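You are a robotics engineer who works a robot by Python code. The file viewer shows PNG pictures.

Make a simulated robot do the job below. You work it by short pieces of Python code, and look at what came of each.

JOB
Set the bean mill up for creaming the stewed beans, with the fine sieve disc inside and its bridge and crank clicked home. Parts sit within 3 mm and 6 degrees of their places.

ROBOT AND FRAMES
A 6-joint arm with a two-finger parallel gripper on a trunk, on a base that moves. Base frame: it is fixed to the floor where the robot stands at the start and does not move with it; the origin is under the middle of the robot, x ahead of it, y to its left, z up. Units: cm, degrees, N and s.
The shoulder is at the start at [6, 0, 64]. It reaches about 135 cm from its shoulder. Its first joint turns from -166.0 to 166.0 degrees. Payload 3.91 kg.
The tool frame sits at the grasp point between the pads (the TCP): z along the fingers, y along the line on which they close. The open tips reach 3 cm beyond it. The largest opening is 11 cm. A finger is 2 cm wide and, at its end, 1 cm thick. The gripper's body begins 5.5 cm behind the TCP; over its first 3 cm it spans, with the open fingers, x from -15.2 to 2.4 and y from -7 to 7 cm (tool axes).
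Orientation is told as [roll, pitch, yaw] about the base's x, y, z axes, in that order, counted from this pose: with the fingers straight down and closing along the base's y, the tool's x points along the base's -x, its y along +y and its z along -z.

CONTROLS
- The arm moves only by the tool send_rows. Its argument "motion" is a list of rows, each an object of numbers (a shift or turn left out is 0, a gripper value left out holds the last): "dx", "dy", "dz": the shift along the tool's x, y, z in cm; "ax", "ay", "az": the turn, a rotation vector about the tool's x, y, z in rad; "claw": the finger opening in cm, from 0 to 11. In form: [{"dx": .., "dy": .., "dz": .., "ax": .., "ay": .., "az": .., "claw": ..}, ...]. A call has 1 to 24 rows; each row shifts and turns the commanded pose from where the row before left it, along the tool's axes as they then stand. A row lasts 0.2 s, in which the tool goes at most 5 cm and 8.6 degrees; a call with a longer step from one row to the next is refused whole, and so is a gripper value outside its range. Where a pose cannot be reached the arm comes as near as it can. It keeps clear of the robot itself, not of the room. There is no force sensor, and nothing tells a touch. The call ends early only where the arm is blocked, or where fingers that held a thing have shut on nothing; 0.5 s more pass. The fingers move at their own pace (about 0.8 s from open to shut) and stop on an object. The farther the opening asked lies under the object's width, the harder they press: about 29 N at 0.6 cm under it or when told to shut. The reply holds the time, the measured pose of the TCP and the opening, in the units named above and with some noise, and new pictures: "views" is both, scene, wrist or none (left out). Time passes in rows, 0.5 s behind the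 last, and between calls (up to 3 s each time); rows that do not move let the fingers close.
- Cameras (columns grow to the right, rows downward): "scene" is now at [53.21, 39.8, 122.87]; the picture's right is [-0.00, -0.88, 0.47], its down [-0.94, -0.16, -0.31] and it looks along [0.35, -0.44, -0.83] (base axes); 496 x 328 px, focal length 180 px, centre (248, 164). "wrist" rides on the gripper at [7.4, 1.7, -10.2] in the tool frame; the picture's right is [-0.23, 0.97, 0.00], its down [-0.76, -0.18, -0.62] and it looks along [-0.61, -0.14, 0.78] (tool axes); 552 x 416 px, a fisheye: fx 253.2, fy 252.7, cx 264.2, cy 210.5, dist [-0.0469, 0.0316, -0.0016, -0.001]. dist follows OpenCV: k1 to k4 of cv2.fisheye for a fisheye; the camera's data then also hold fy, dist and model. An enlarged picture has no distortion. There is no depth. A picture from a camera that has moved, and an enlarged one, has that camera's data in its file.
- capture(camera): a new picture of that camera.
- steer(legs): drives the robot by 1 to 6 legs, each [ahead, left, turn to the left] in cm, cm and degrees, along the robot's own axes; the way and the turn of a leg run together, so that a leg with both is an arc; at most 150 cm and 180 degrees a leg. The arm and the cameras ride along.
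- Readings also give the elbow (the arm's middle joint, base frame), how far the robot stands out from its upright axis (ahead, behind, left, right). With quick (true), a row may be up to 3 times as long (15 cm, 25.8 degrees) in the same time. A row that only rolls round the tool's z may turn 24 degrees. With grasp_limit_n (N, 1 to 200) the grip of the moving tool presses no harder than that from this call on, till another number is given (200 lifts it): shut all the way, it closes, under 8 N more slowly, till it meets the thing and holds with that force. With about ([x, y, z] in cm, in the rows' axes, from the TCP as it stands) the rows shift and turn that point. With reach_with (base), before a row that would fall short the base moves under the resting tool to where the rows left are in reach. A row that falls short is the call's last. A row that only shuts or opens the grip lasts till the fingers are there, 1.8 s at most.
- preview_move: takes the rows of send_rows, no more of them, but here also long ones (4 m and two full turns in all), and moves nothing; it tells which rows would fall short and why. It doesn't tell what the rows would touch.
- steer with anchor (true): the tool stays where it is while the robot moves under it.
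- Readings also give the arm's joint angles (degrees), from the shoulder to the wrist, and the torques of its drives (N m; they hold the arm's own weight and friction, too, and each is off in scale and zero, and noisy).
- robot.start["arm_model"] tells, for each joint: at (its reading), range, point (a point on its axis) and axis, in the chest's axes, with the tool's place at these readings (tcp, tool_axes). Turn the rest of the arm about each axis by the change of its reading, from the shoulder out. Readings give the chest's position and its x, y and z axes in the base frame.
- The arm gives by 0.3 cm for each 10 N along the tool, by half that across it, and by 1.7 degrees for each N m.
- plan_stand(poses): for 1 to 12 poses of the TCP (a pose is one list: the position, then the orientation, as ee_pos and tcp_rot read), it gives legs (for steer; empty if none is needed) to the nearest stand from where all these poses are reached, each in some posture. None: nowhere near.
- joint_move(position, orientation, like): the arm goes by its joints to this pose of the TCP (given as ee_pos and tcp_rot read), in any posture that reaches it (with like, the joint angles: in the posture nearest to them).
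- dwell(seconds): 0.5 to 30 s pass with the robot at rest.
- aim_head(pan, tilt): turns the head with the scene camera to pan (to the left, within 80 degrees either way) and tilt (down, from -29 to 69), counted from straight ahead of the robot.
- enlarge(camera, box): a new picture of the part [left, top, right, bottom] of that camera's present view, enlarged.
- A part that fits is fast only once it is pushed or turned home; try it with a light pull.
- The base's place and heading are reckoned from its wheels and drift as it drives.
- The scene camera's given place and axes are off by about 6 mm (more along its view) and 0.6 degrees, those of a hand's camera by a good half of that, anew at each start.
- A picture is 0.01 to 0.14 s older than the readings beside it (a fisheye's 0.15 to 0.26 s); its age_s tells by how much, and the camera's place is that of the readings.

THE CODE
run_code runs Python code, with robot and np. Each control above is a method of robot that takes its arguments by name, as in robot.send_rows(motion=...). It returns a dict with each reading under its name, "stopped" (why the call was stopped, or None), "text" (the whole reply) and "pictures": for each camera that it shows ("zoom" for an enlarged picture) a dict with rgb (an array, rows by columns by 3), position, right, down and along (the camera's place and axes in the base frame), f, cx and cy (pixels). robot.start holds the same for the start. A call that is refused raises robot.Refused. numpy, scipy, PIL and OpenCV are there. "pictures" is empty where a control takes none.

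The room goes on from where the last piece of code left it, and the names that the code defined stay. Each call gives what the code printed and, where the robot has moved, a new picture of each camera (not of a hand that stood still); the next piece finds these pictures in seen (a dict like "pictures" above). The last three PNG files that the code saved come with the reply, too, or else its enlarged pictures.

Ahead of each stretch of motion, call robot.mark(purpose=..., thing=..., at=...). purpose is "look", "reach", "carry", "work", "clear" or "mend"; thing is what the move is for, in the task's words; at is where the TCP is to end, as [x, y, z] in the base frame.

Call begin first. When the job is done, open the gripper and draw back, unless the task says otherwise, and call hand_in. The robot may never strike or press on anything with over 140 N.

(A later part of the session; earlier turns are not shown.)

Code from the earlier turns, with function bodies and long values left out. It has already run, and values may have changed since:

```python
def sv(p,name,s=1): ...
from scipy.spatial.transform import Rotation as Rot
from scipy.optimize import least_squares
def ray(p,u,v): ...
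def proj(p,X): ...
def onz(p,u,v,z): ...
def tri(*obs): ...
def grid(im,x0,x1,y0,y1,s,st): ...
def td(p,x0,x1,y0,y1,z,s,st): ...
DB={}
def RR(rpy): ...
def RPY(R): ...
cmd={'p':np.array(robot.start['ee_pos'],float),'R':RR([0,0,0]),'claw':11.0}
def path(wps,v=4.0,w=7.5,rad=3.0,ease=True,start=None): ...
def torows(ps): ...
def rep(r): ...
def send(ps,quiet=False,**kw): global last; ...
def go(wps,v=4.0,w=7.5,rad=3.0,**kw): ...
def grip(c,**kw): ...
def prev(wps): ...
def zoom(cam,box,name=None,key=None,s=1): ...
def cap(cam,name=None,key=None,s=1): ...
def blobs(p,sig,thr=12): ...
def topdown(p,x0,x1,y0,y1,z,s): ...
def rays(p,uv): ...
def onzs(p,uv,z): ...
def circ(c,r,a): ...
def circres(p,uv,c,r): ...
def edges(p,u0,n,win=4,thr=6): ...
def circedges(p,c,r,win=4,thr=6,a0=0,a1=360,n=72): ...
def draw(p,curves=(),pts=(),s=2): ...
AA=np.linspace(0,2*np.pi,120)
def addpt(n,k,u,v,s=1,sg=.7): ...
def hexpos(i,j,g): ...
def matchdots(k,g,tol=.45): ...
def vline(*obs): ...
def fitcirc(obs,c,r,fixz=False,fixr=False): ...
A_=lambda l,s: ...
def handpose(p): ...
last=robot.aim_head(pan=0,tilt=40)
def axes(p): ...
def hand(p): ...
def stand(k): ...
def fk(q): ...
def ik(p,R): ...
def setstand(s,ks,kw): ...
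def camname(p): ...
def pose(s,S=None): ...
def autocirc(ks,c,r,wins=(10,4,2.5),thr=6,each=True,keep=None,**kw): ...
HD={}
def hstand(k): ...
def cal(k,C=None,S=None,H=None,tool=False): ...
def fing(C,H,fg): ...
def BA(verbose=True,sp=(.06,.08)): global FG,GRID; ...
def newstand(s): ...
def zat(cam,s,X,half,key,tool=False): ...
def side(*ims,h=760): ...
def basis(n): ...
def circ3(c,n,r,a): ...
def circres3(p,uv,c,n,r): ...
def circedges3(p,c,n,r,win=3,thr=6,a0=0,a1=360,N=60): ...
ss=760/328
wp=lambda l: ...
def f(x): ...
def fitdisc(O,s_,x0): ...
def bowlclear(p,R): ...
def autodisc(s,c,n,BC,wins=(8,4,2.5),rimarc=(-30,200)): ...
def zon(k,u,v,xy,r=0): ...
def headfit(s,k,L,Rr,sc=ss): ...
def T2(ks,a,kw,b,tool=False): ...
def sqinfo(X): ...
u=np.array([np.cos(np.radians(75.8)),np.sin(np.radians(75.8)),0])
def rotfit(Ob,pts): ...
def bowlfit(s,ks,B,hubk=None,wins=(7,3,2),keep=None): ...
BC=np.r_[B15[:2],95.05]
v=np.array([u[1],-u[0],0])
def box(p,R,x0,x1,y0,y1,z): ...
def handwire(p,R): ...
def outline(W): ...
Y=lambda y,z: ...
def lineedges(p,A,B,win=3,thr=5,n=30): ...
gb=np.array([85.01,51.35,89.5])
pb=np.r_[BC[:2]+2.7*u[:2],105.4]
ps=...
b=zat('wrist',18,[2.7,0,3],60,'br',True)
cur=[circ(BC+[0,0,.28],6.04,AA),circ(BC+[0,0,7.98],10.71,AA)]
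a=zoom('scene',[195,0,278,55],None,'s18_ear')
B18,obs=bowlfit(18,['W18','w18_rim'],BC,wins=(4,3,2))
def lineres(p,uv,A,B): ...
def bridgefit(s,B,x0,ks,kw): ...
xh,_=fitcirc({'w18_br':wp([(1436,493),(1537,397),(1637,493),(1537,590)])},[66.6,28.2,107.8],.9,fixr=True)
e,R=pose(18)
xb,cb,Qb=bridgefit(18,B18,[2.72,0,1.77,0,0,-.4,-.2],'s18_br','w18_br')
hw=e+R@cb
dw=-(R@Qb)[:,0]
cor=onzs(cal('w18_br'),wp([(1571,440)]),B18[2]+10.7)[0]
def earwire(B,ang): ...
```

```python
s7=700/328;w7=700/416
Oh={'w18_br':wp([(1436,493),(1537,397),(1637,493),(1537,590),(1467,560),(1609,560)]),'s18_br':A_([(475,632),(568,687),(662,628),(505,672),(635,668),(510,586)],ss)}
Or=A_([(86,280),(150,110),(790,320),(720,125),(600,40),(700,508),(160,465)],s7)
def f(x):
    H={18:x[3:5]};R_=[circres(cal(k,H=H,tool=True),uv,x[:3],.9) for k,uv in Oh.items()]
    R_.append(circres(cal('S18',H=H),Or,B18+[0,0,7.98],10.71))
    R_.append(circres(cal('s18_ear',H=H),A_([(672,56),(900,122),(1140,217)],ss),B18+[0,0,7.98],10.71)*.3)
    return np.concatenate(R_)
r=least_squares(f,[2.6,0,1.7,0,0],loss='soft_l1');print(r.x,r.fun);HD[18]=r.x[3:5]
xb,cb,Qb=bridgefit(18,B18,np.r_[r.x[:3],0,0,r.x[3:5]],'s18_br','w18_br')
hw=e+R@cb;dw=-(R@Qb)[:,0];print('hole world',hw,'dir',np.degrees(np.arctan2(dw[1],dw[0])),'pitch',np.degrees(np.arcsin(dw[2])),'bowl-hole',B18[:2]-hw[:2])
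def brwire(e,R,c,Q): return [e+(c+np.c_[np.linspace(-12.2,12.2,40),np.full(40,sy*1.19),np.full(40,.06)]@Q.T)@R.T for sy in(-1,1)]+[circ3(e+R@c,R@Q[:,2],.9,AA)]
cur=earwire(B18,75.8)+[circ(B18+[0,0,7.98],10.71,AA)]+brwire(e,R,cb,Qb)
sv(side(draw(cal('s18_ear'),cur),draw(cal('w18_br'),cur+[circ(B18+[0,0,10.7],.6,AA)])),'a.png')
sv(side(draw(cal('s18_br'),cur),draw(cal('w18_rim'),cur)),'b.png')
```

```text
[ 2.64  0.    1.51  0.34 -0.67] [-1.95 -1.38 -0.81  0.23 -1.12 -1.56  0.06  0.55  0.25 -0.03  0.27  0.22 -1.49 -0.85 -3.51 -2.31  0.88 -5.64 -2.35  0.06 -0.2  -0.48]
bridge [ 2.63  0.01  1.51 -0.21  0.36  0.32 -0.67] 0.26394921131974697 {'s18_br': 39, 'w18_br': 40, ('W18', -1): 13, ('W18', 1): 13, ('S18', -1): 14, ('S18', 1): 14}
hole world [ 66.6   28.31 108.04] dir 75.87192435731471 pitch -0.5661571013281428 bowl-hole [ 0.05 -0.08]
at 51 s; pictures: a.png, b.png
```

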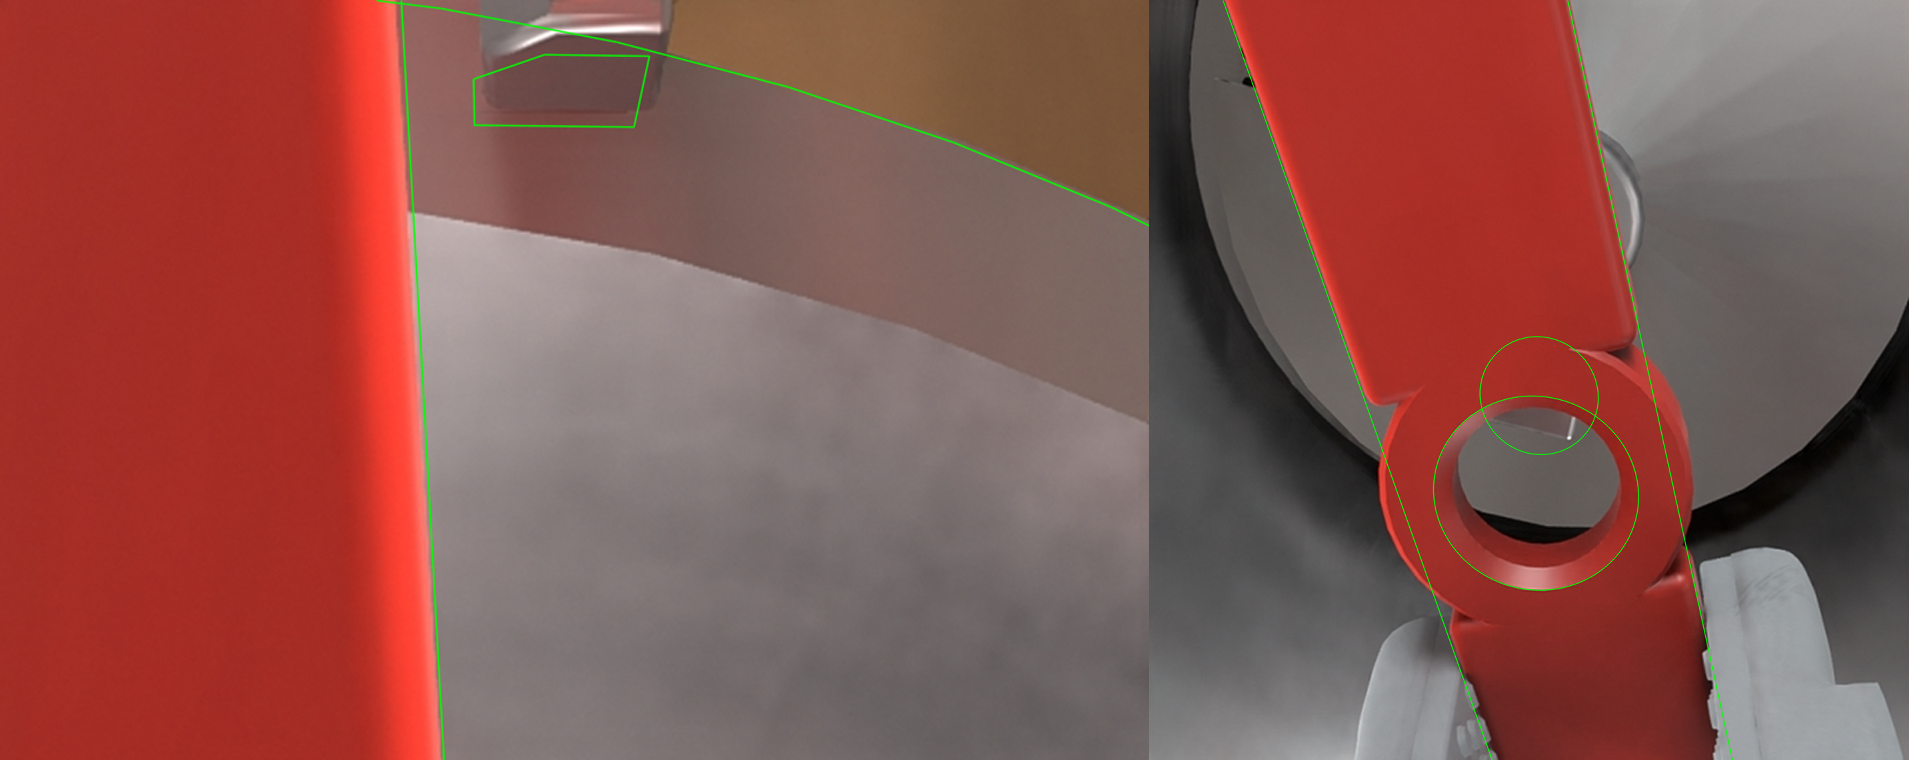

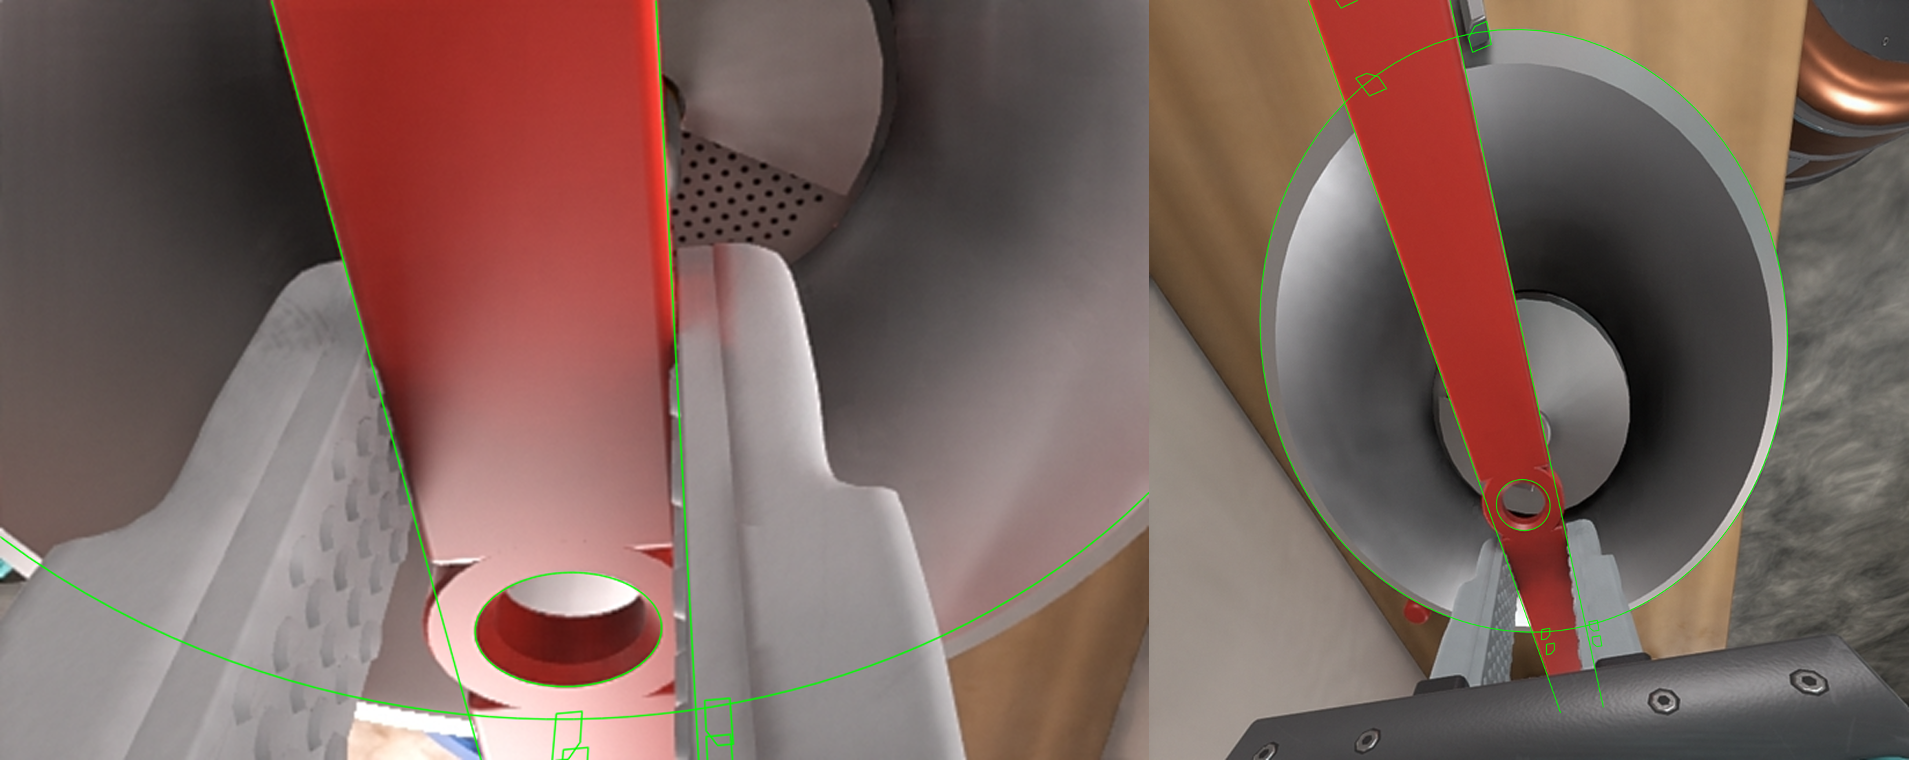

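```python
go([([67.31,30.74,108.6],[0,0,75.8]),([67.31,30.74,106.8],[0,0,75.8])],v=1.2,rad=.5)
newstand(19)
zoom('wrist',[70,0,450,270],None,'w19_rim');b=zat('wrist',19,[2.6,0,1.8],42,'br',True);a=zoom('scene',[140,190,290,289],None,'s19_br')
B19,obs=bowlfit(19,['W19','w19_rim'],B18,wins=(4,3,2))
e,R=pose(19);cb=np.array([2.57,-.02,1.66]);hw=e+R@cb;print('hole',hw,'bowl-hole',B19[:2]-hw[:2],'height over ear',hw[2]-B19[2]-7.98)
cur=earwire(B19,75.8)+[circ(B19+[0,0,7.98],10.71,AA)]+brwire(e,R,cb,Qb)
sv(side(a['rgb'],draw(cal('w19_br'),cur)),'a.png')
z=zoom('wrist',[90,0,350,120],None,'w19_ear')
sv(side(draw(cal('w19_rim'),cur),draw(cal('w19_ear'),cur),h=900),'b.png')
```

```text
t 52.2 ee [67.14, 30.69, 106.83] rot [-0.1, 0.2, 75.6] gap 2.28 | cmd [ 67.31  30.74 106.8 ] [ 0.   0.  75.8] | stopped None
   q [-26.7, 8.6, 0.0, 80.3, -0.3, 90.9, -48.9] tau [-0.71, -36.2, -2.76, -23.61, 0.33, -0.09, -0.44]
stand 19 [ 67.18  30.67 106.68] [-0.    0.29 75.67] off cmd [-0.13 -0.07 -0.12]
bowl [66.62 28.18 94.95] 0.18058557520507612 {'W19': 82, 'w19_rim': 101}
hole [ 66.56  28.16 105.03] bowl-hole [0.06 0.02] height over ear 2.101551978857234
at 52 s; pictures: scene, wrist, a.png, b.png
```

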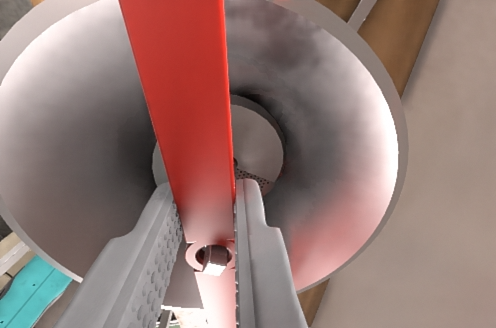

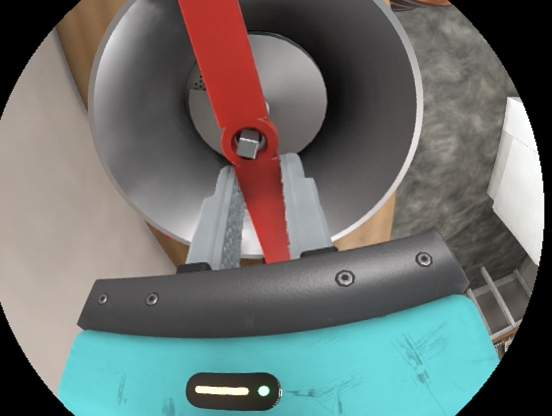

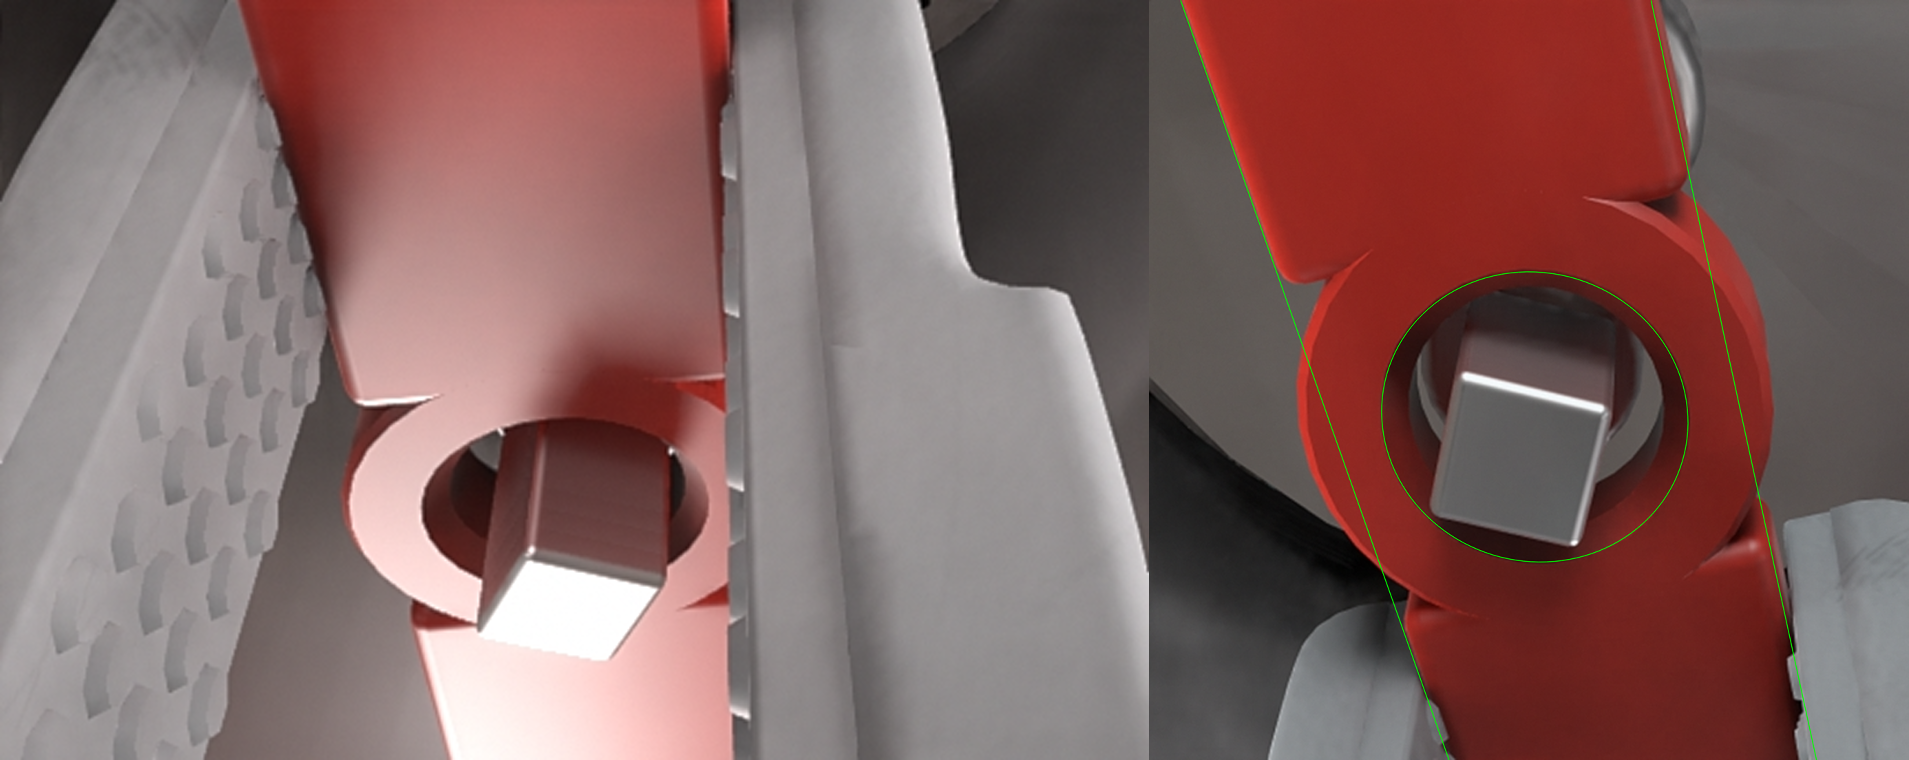

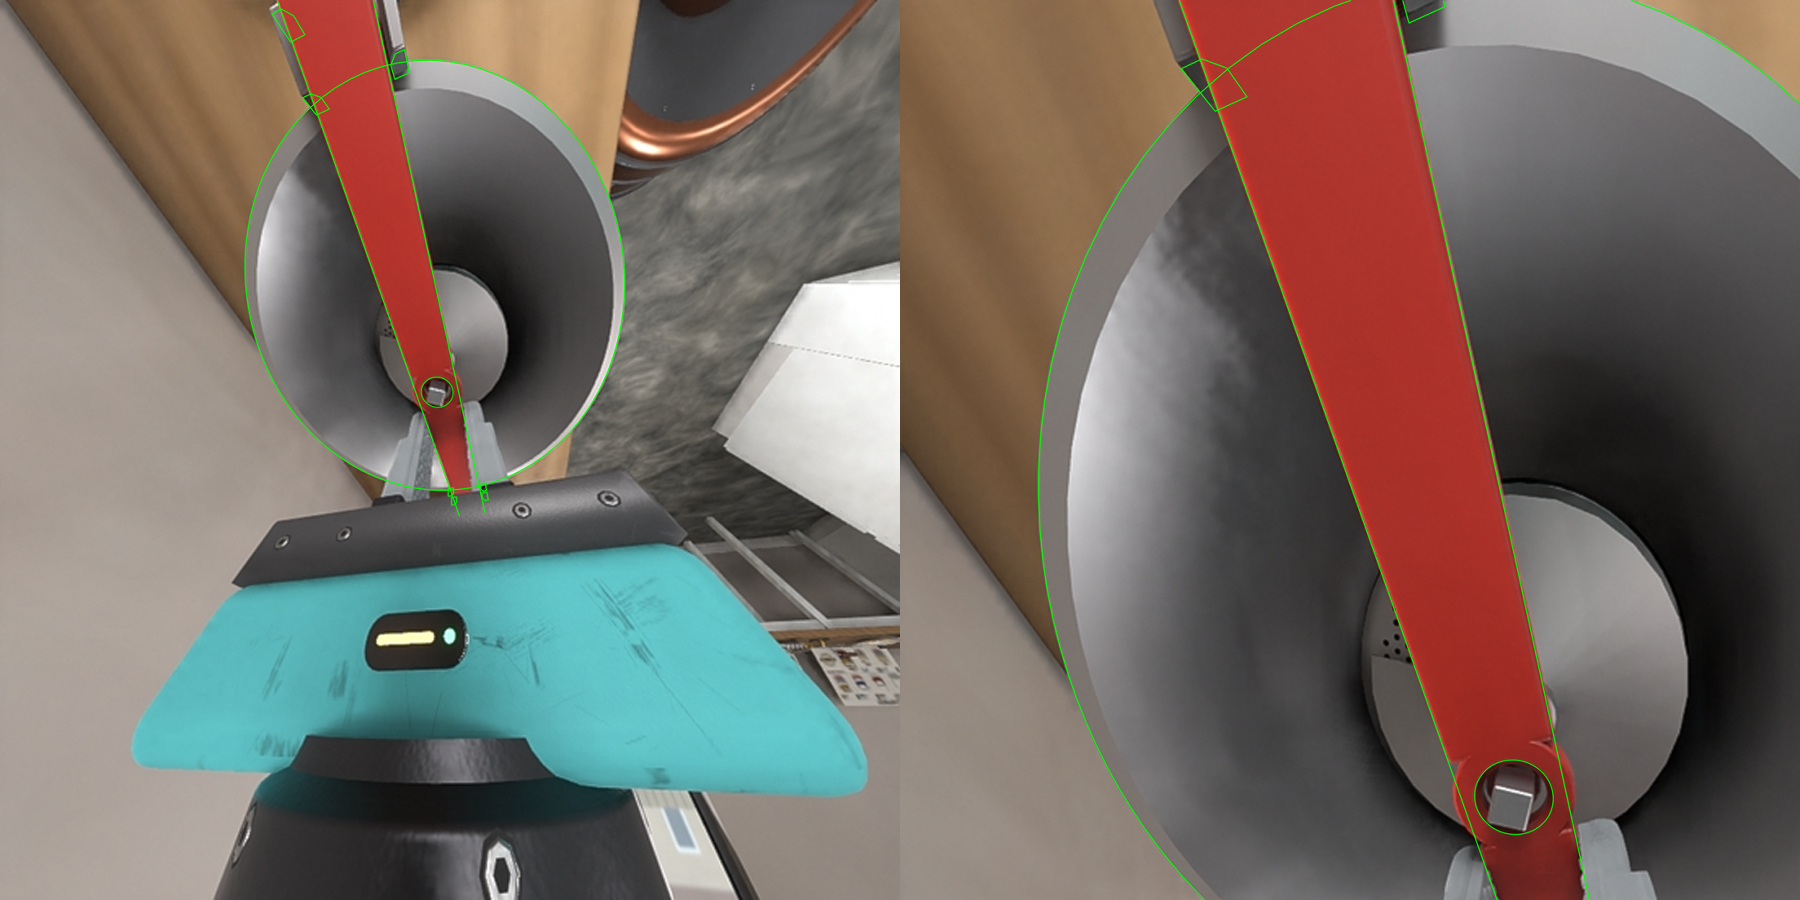

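```python
robot.mark(purpose='work',thing='bridge',at=[67.34,30.76,105.1])
go([([67.34,30.76,105.05],[0,0,75.85])],v=.7)
def force():
    q=np.array(last['joint angles']);P,A,T=fk(q);return P,A
def brcheck(s,B):
    newstand(s)
    zoom('wrist',[70,0,450,270],None,'w%d_rim'%s);b=zat('wrist',s,[2.6,0,1.8],42,'br',True);a=zoom('scene',[140,210,290,309],None,'s%d_br'%s)
    B,obs=bowlfit(s,['W%d'%s,'w%d_rim'%s],B,wins=(4,3,2))
    e,R=pose(s);hw=e+R@cb;print('hole',hw,'bowl-hole',B[:2]-hw[:2],'height over ear',hw[2]-B[2]-7.98)
    cur=earwire(B,75.8)+[circ(B+[0,0,7.98],10.71,AA)]+brwire(e,R,cb,Qb)
    sv(side(a['rgb'],draw(cal('w%d_br'%s),cur)),'a.png')
    sv(side(DB['w%d_rim'%s]['rgb'][:110,130:320],draw(cal('w%d_rim'%s),cur),h=700),'b.png')
    return B
B20=brcheck(20,B19)
```

```text
t 53.5 ee [67.22, 30.64, 105.73] rot [-0.2, 0.0, 75.7] gap 2.28 | cmd [ 67.34  30.76 105.05] [ 0.    0.   75.85] | stopped None
   q [-26.7, 8.6, 0.0, 81.6, -0.2, 89.5, -49.0] tau [2.49, -24.86, -2.71, -15.17, -0.92, 0.76, -0.47]
stand 20 [ 67.31  30.73 105.53] [-0.18  0.11 75.64] off cmd [-0.03 -0.03  0.48]
bowl [66.69 28.22 95.07] 0.19569597418325052 {'W20': 76, 'w20_rim': 104}
hole [ 66.69  28.23 103.88] bowl-hole [-0.   -0.02] height over ear 0.8276506727030046
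at 54 s; pictures: scene, wrist, a.png, b.png
```

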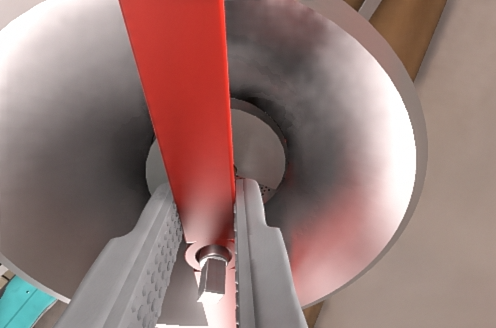

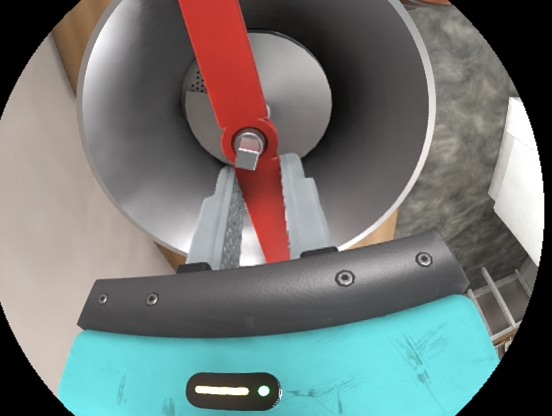

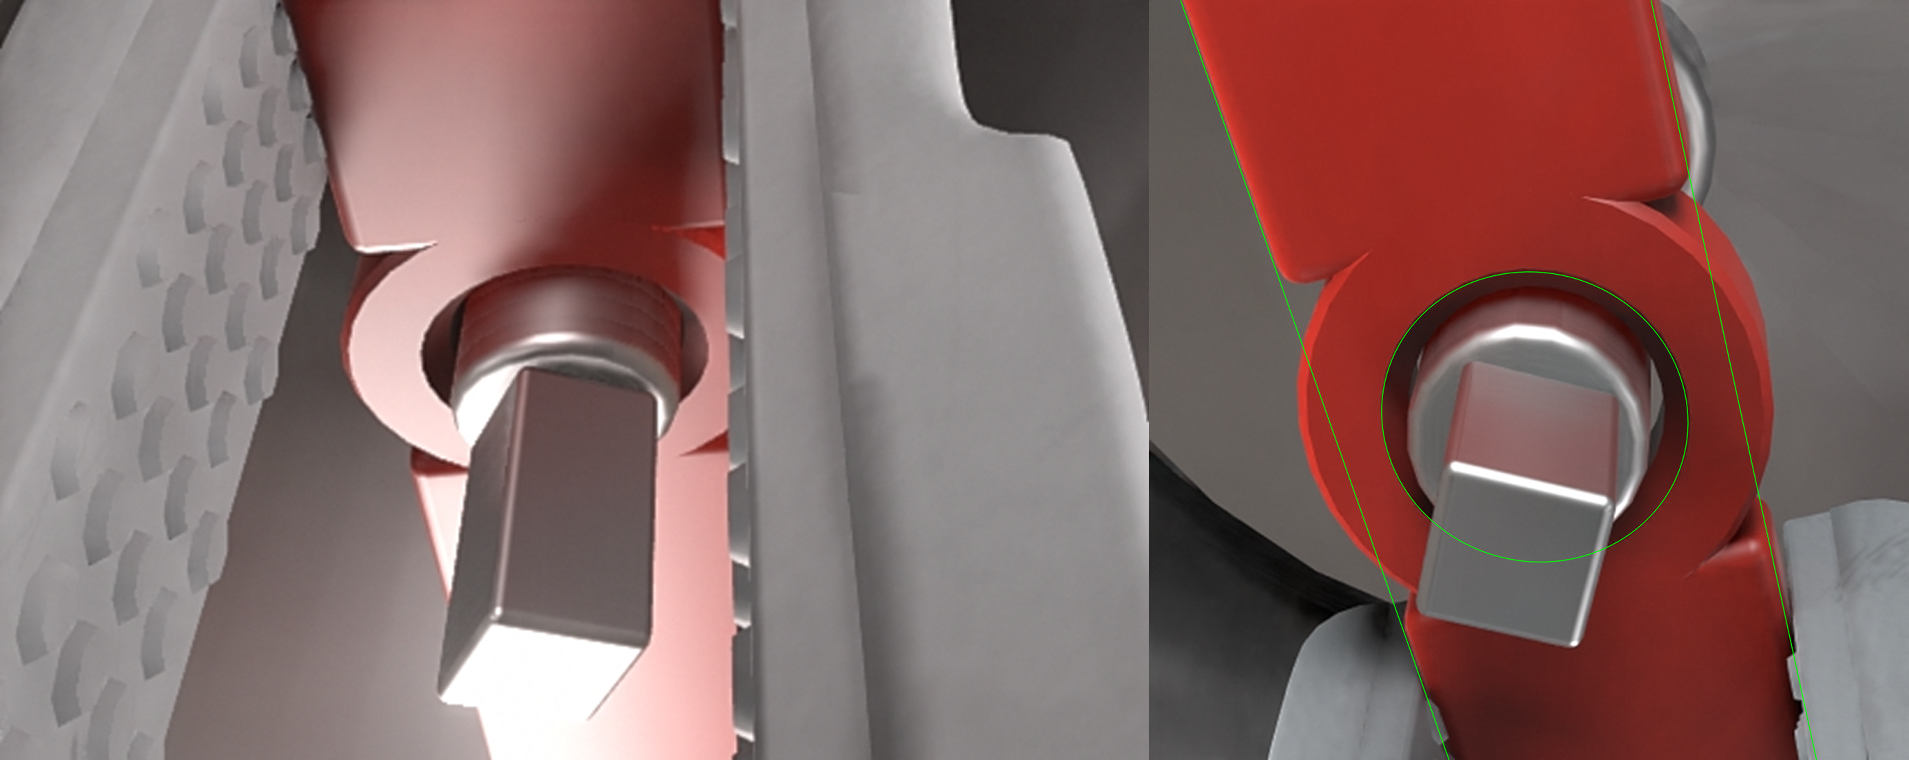

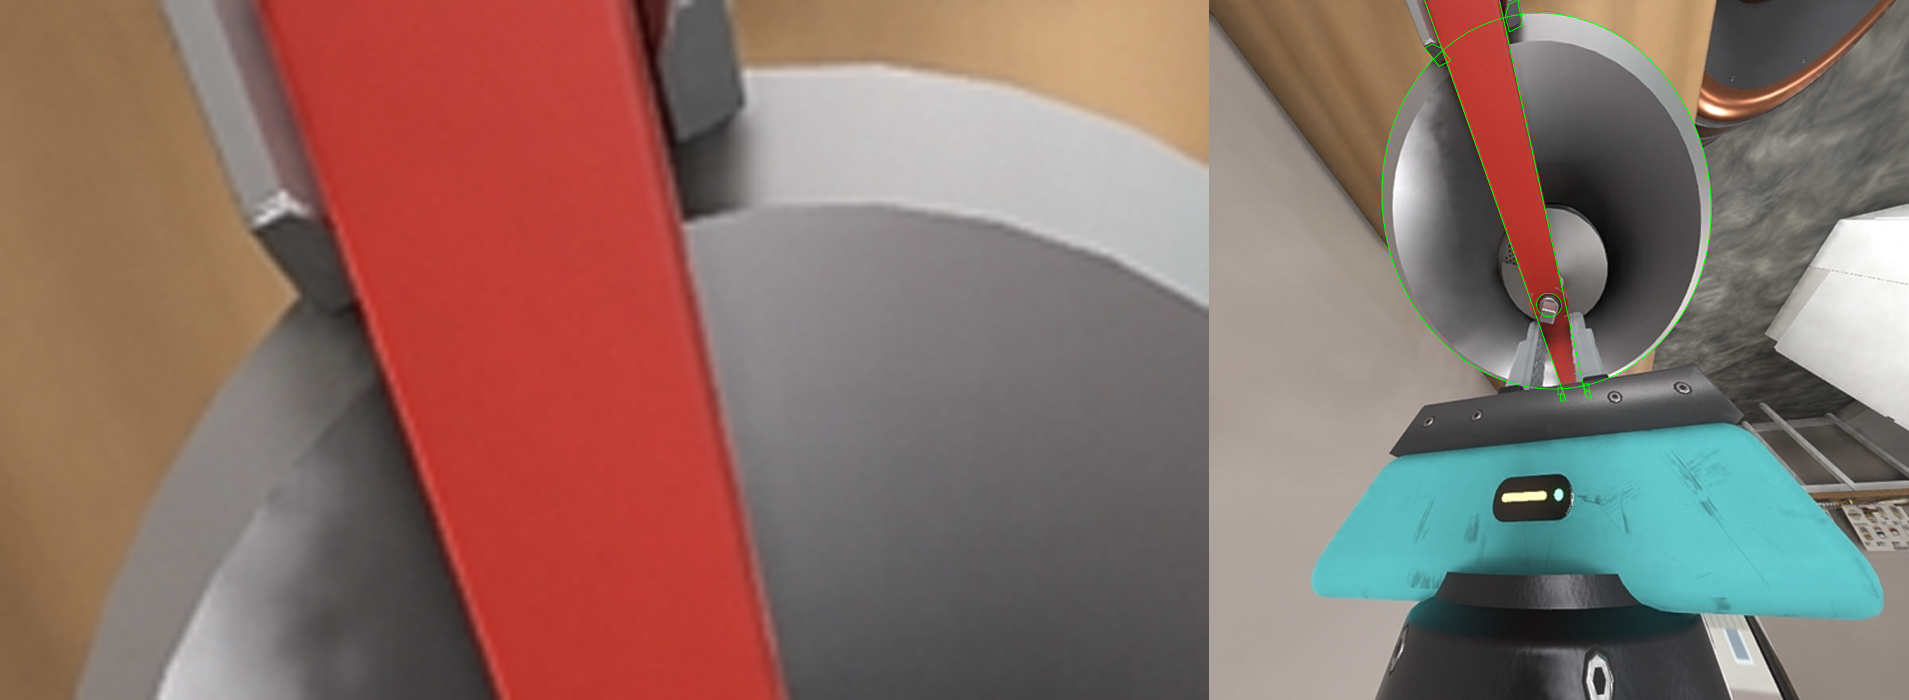

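```python
c0=onz(cal('s0_br1'),465/2,461/2,87.8)
print([zon('s0_br1',a_/2,b_/2,c0[:2])[2] for a_,b_ in[(465,461),(481,488),(506,530)]])
robot.mark(purpose='work',thing='bridge',at=[67.34,30.76,104.55])
go([([67.34,30.76,104.5],[0,0,75.85])],v=.5)
B21=brcheck(21,B20)
```

```text
[np.float64(87.8), np.float64(87.09618819287161), np.float64(85.94467691460383)]
t 54.4 ee [67.21, 30.64, 105.73] rot [-0.3, -0.1, 75.7] gap 2.28 | cmd [ 67.34  30.76 104.5 ] [ 0.    0.   75.85] | stopped None
   q [-26.7, 8.6, 0.0, 81.6, -0.3, 89.4, -49.0] tau [0.15, -17.03, -3.82, -6.18, 0.06, 0.75, -0.35]
stand 21 [ 67.3   30.73 105.53] [-0.28  0.06 75.68] off cmd [-0.04 -0.03  1.03]
bowl [66.7  28.22 95.07] 0.19088221009934836 {'W21': 77, 'w21_rim': 103}
hole [ 66.69  28.23 103.87] bowl-hole [ 0.01 -0.01] height over ear 0.8212332585670943
at 54 s; pictures: scene, wrist, a.png, b.png
```

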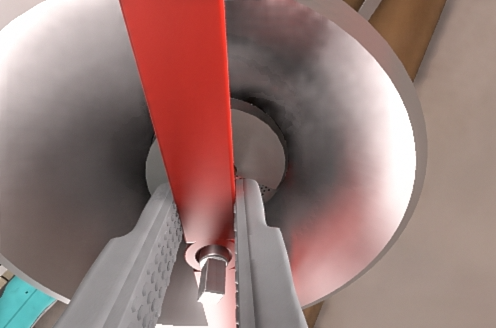

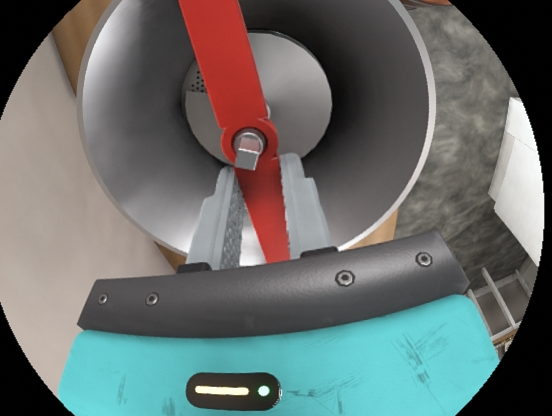

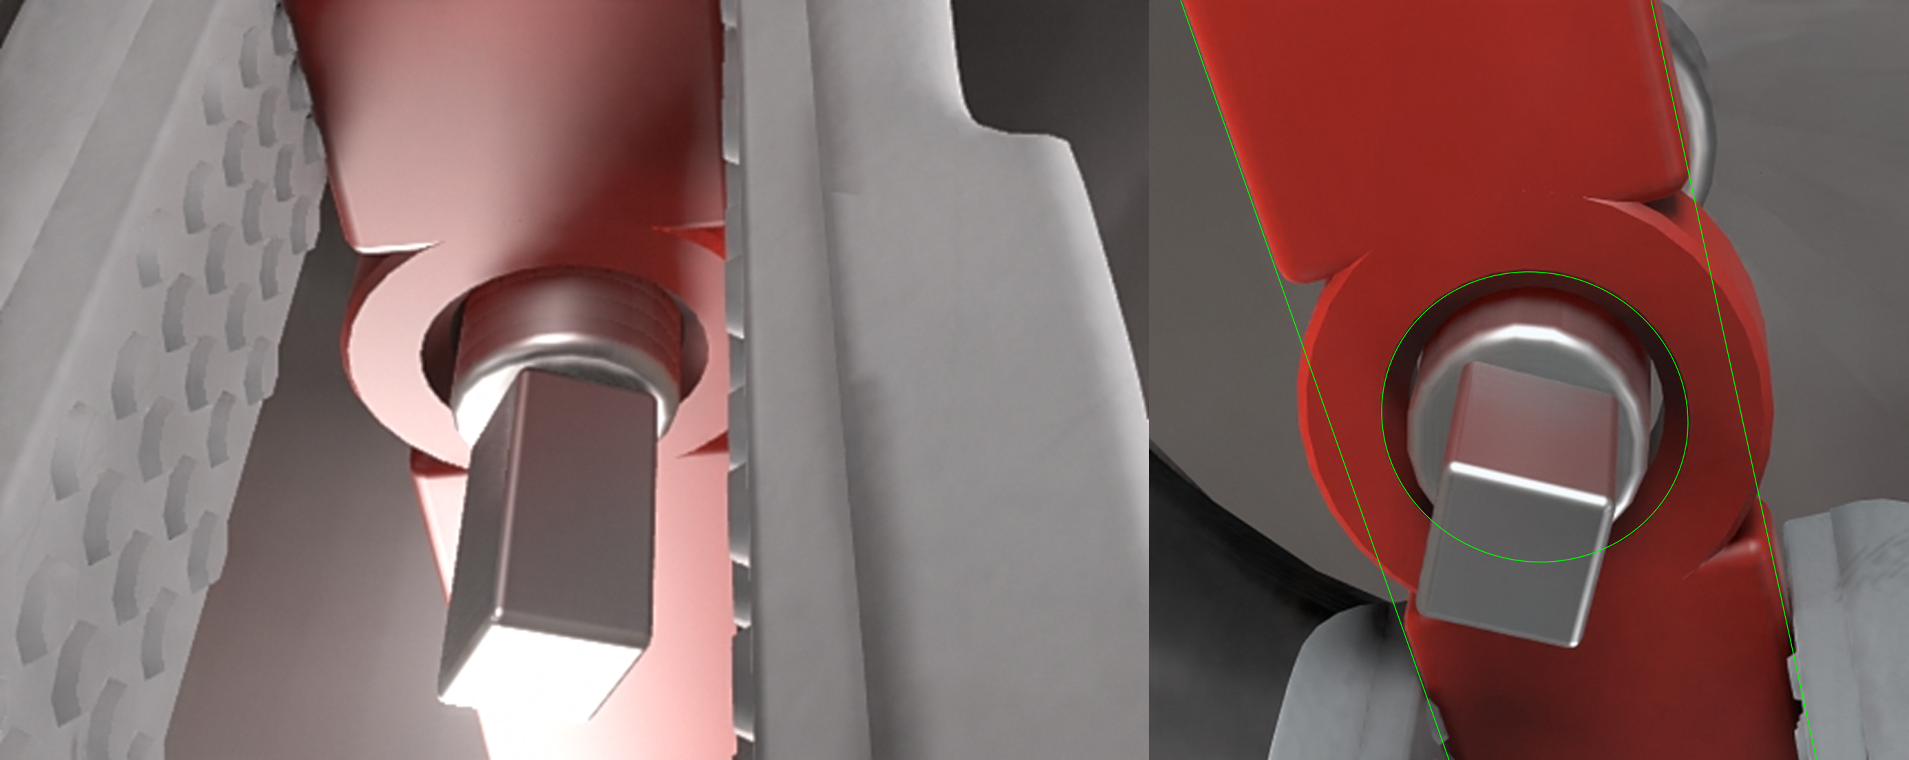

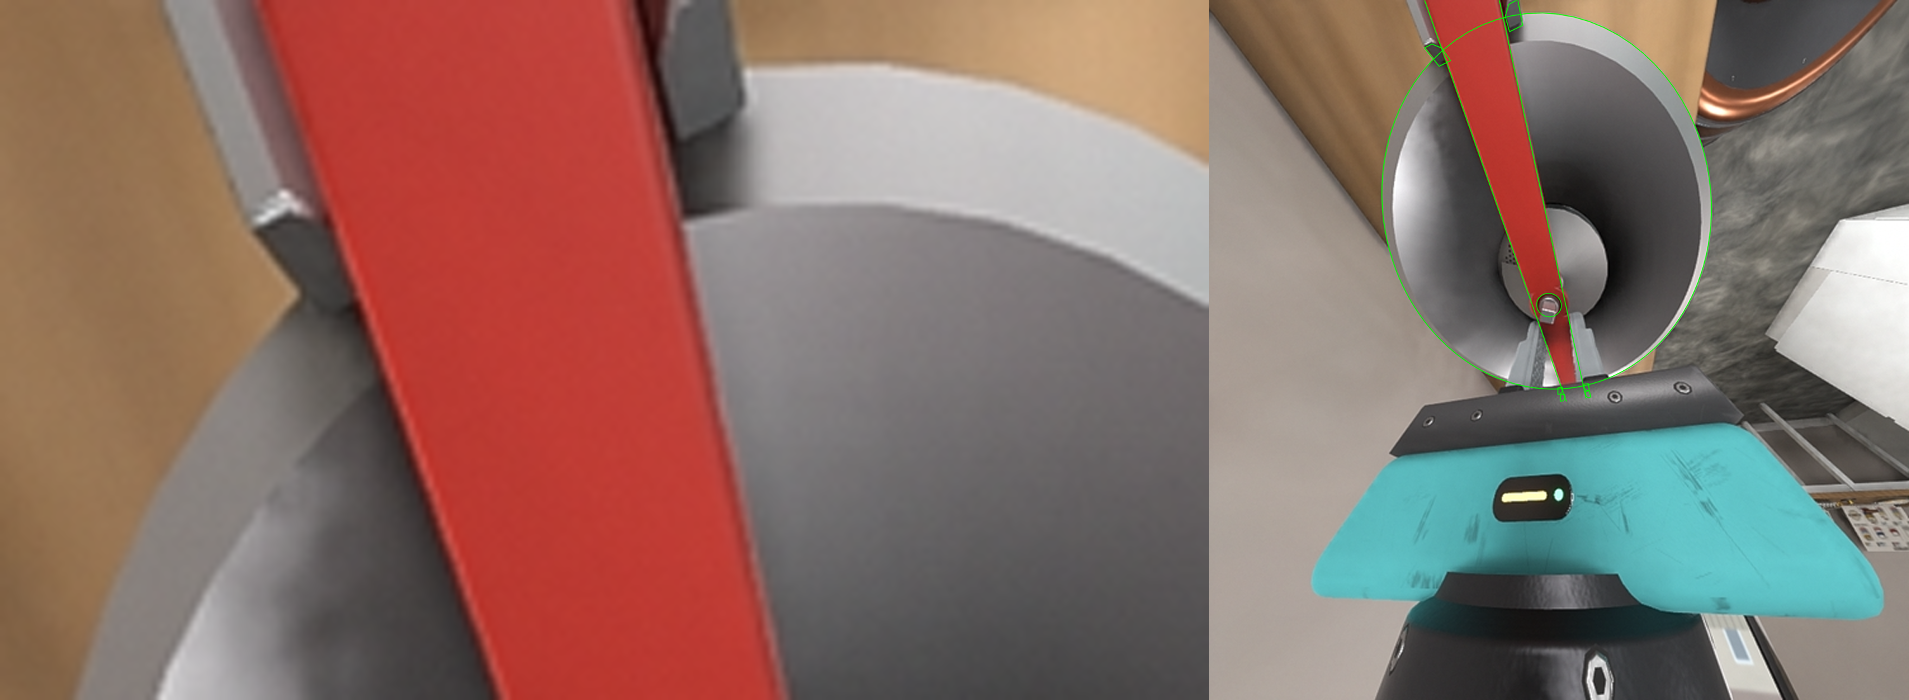

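```python
robot.mark(purpose='work',thing='bridge',at=[67.36,30.77,106.0])
go([([67.36,30.77,106.0],[0,0,75.8])],v=.8)
B22=brcheck(22,B21)
```

```text
t 55.4 ee [67.22, 30.63, 105.73] rot [-0.3, -0.1, 75.6] gap 2.28 | cmd [ 67.36  30.77 106.  ] [ 0.   0.  75.8] | stopped None
   q [-26.7, 8.4, 0.0, 81.7, -0.2, 89.4, -49.0] tau [0.92, -40.39, -2.28, -26.51, -0.05, 0.19, -0.4]
stand 22 [ 67.32  30.73 105.55] [-0.21 -0.03 75.65] off cmd [-0.04 -0.04 -0.45]
bowl [66.7  28.23 95.08] 0.19041529284865238 {'W22': 76, 'w22_rim': 106}
hole [ 66.71  28.23 103.88] bowl-hole [-0.01 -0.  ] height over ear 0.8210659051438576
at 55 s; pictures: scene, wrist, a.png, b.png
```

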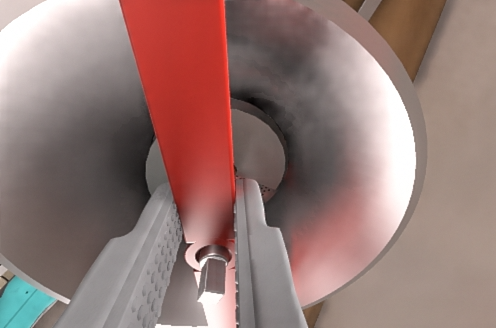

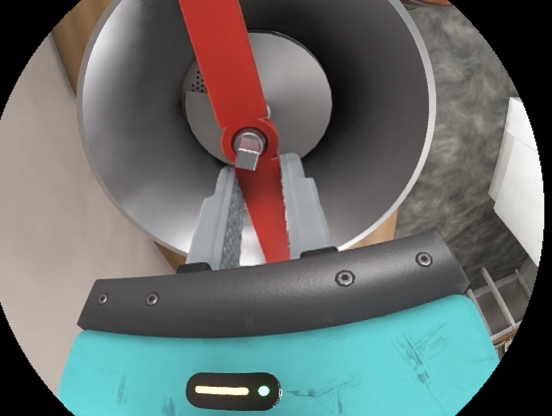

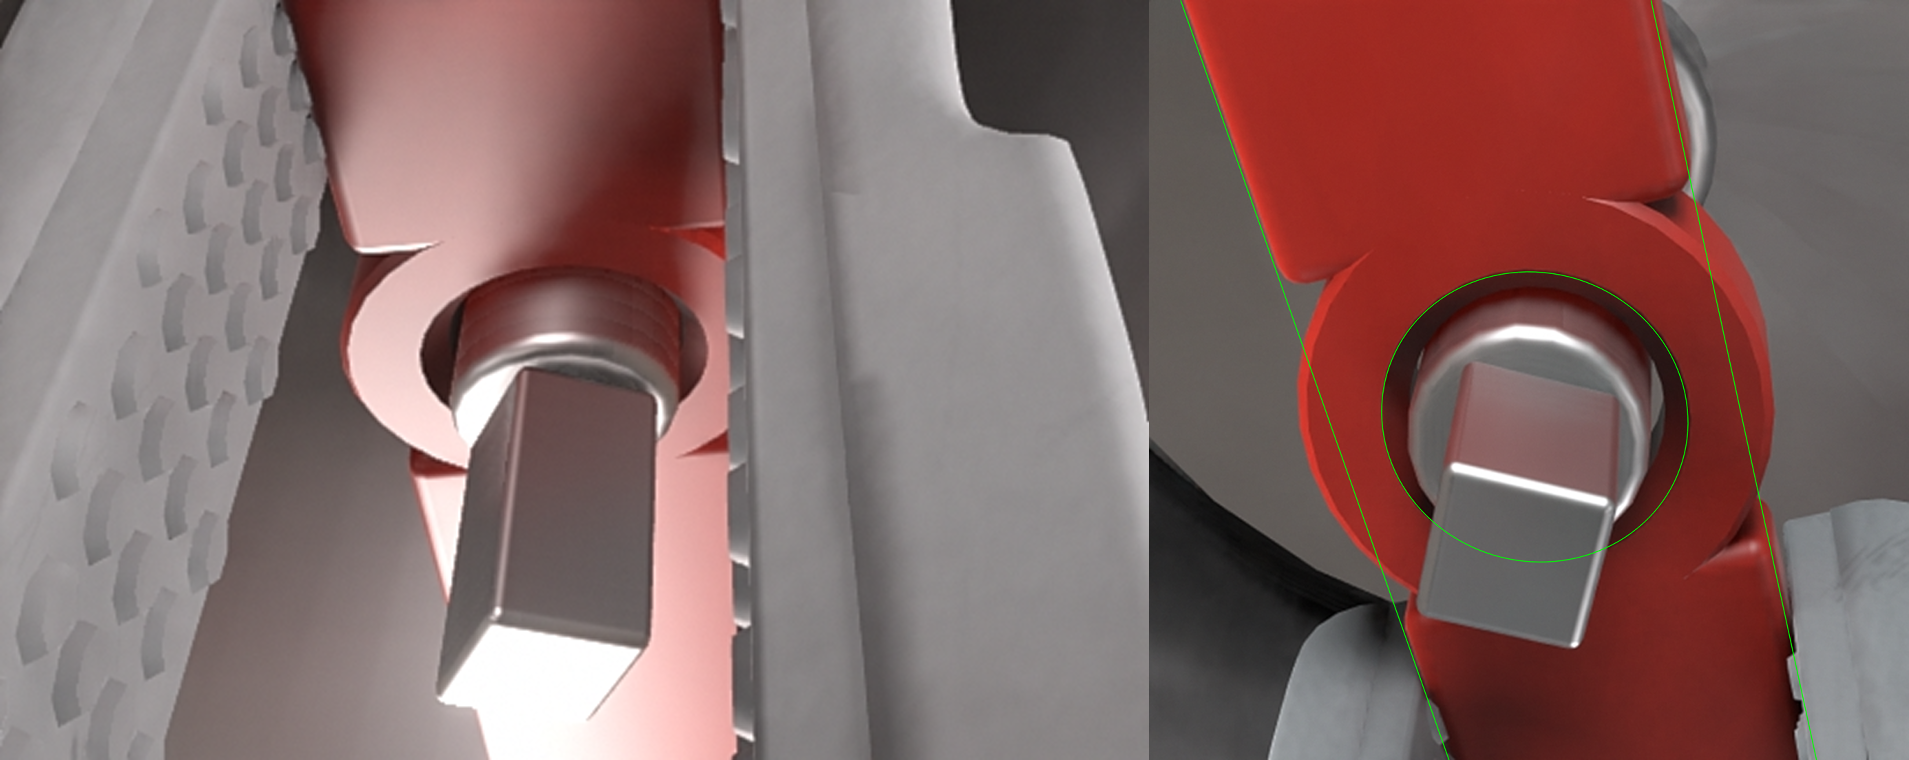

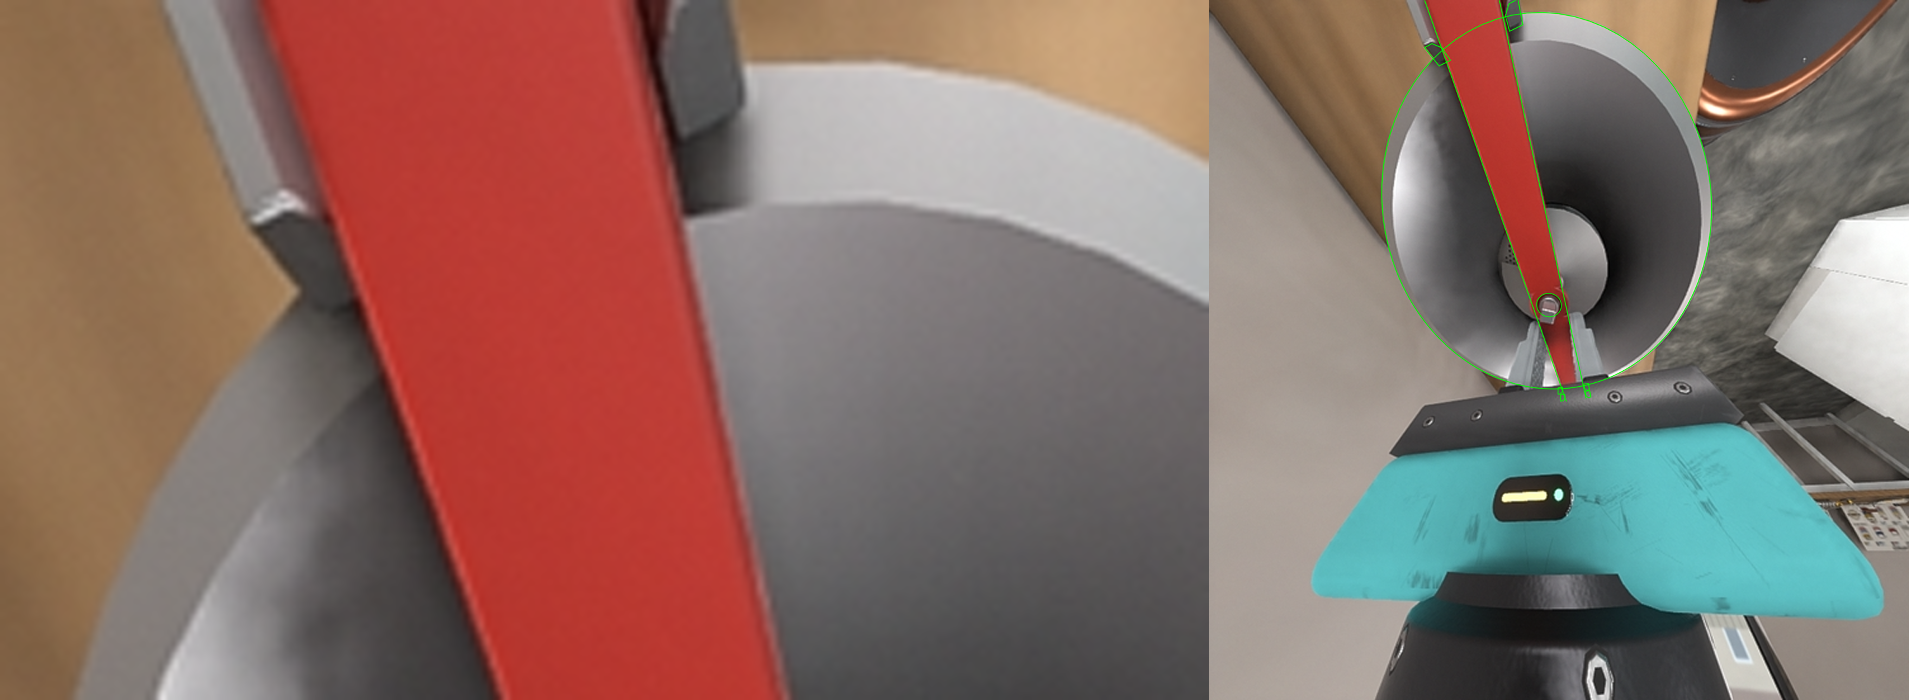

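```python
BC=B22.copy()
X=onzs(cal('w22_br'),wp([(1451,464),(1612,499),(1578,649),(1416,612)]),105.72);SQ,sqa=sqinfo(X)
CH=np.array([82.70,34.32,87.42]);rad=np.r_[(CH-BC)[:2],0];print(np.linalg.norm(rad));rad/=np.linalg.norm(rad);print(np.degrees(np.arctan2(rad[1],rad[0])))
gc=np.r_[CH[:2],89.5];Rc=RR([0,0,108]);q=ik(gc,Rc);P,A,T=fk(q);print(q,P[3:6])
def segd(X,a,b): t=np.clip((X-a)@(b-a)/((b-a)@(b-a)),0,1);return np.linalg.norm(X-a-np.outer(t,b-a),axis=1)
print('forearm axis to rotor top',segd(np.array([SQ]),P[4],P[5]),'to rim',segd(circ(BC+[0,0,8],10.71,AA),P[4],P[5]).min())
W=handwire(gc,Rc);ears=np.concatenate(earwire(BC,75.8)+[[BC+12.3*u+1.2*v,BC-12.3*u+1.2*v]])
for w in W:
    o=outline([w]);print('to bowl axis',round(float(np.linalg.norm(o[:,:2]-BC[:2],axis=1).min()),1),'to ears',round(float(np.linalg.norm(o[:,None,:2]-ears[None,:,:2],axis=2).min()),1),'wall',round(float(83.4-(o@v).max()),1),'z',o[0,2])
ca=np.radians(48.1);cu=np.array([np.cos(ca),np.sin(ca),0]);cv_=np.array([-cu[1],cu[0],0])
for z in(86.2,86.35,86.5):
    print(z,[np.round((onzs(cal(k),uv,z)-CH)@cv_,2) for k,uv in[('s0_crank',A_([(400,288),(565,480)],2)),('s3_crank',A_([(410,422),(535,285)],2)),('s16_cr',A_([(640,413),(725,472)],ss))]])
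```

```text
centre [ 66.68  28.16 105.72] sides [0.86 0.82 0.88 0.87] ang [46.84 49.59 50.14 48.22] mean 48.7
17.12041476032424
20.85016740689627
[-24.13  24.97   0.    75.8   -0.03  79.13 -83.86] [[ 32.87  12.   115.77]
 [ 49.35  19.38 117.01]
 [ 82.71  34.33 110.  ]]
forearm axis to rotor top [7.49] to rim 8.009656497594074
to bowl axis 11.2 to ears 6.5 wall 5.6 z 94.9
to bowl axis 11.6 to ears 6.5 wall 5.7 z 99.8
to bowl axis 13.4 to ears 13.3 wall 5.4 z 98.5
to bowl axis 14.6 to ears 6.6 wall 9.2 z 92.5
to bowl axis 13.9 to ears 5.8 wall 9.9 z 101.5
86.2 [array([-0.96, -0.9 ]), array([0.96, 0.93]), array([-0.8 , -0.86])]
86.35 [array([-0.85, -0.79]), array([0.8 , 0.77]), array([-0.75, -0.81])]
86.5 [array([-0.75, -0.68]), array([0.64, 0.62]), array([-0.7 , -0.75])]
at 55 s; pictures: none, as the robot has not moved
```

```python
robot.mark(purpose='clear',thing='bridge',at=[67.36,30.77,111])
send([(np.array([67.36,30.77,105.75]),cmd['R'],4.2),(np.array([67.36,30.77,105.75]),cmd['R'],4.2)])
robot.mark(purpose='reach',thing='crank',at=gc.tolist())
hz=lambda off,z:np.r_[(CH+off*rad)[:2],z]
ps=path([([67.4,30.9,112],[0,0,76],4.6),(hz(2.3,111),[0,0,108]),(hz(2.3,96.5),[0,0,108]),(hz(.9,92.2),[0,0,108])],v=3.5,rad=3);print(len(ps))
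send(ps)
newstand(23)
a=zat('scene',23,CH,90,'cr');b=zat('wrist',23,CH,60,'cr')
sv(side(a['rgb'],b['rgb']),'a.png')
```

```text
t 56.2 ee [67.29, 30.71, 105.82] rot [-0.3, 0.0, 75.6] gap 4.21 | cmd [ 67.36  30.77 105.75] [ 0.   0.  75.8] | stopped None
   q [-26.7, 8.4, 0.0, 81.5, -0.2, 89.6, -49.0] tau [-0.94, -33.44, -3.4, -22.2, 0.31, -0.1, -0.4]
15
t 59.7 ee [83.53, 34.74, 92.25] rot [-0.1, 0.1, 107.8] gap 4.48 | cmd [83.54 34.64 92.2 ] [  0.   0. 108.] | stopped None
   q [-24.2, 25.3, 0.0, 72.0, -0.2, 82.4, -83.8] tau [-0.42, -52.21, -3.05, -23.04, 0.37, -0.01, -0.44]
stand 23 [83.53 34.65 92.14] [  0.03   0.21 107.94] off cmd [-0.01  0.   -0.06]
at 60 s; pictures: scene, wrist, a.png
```

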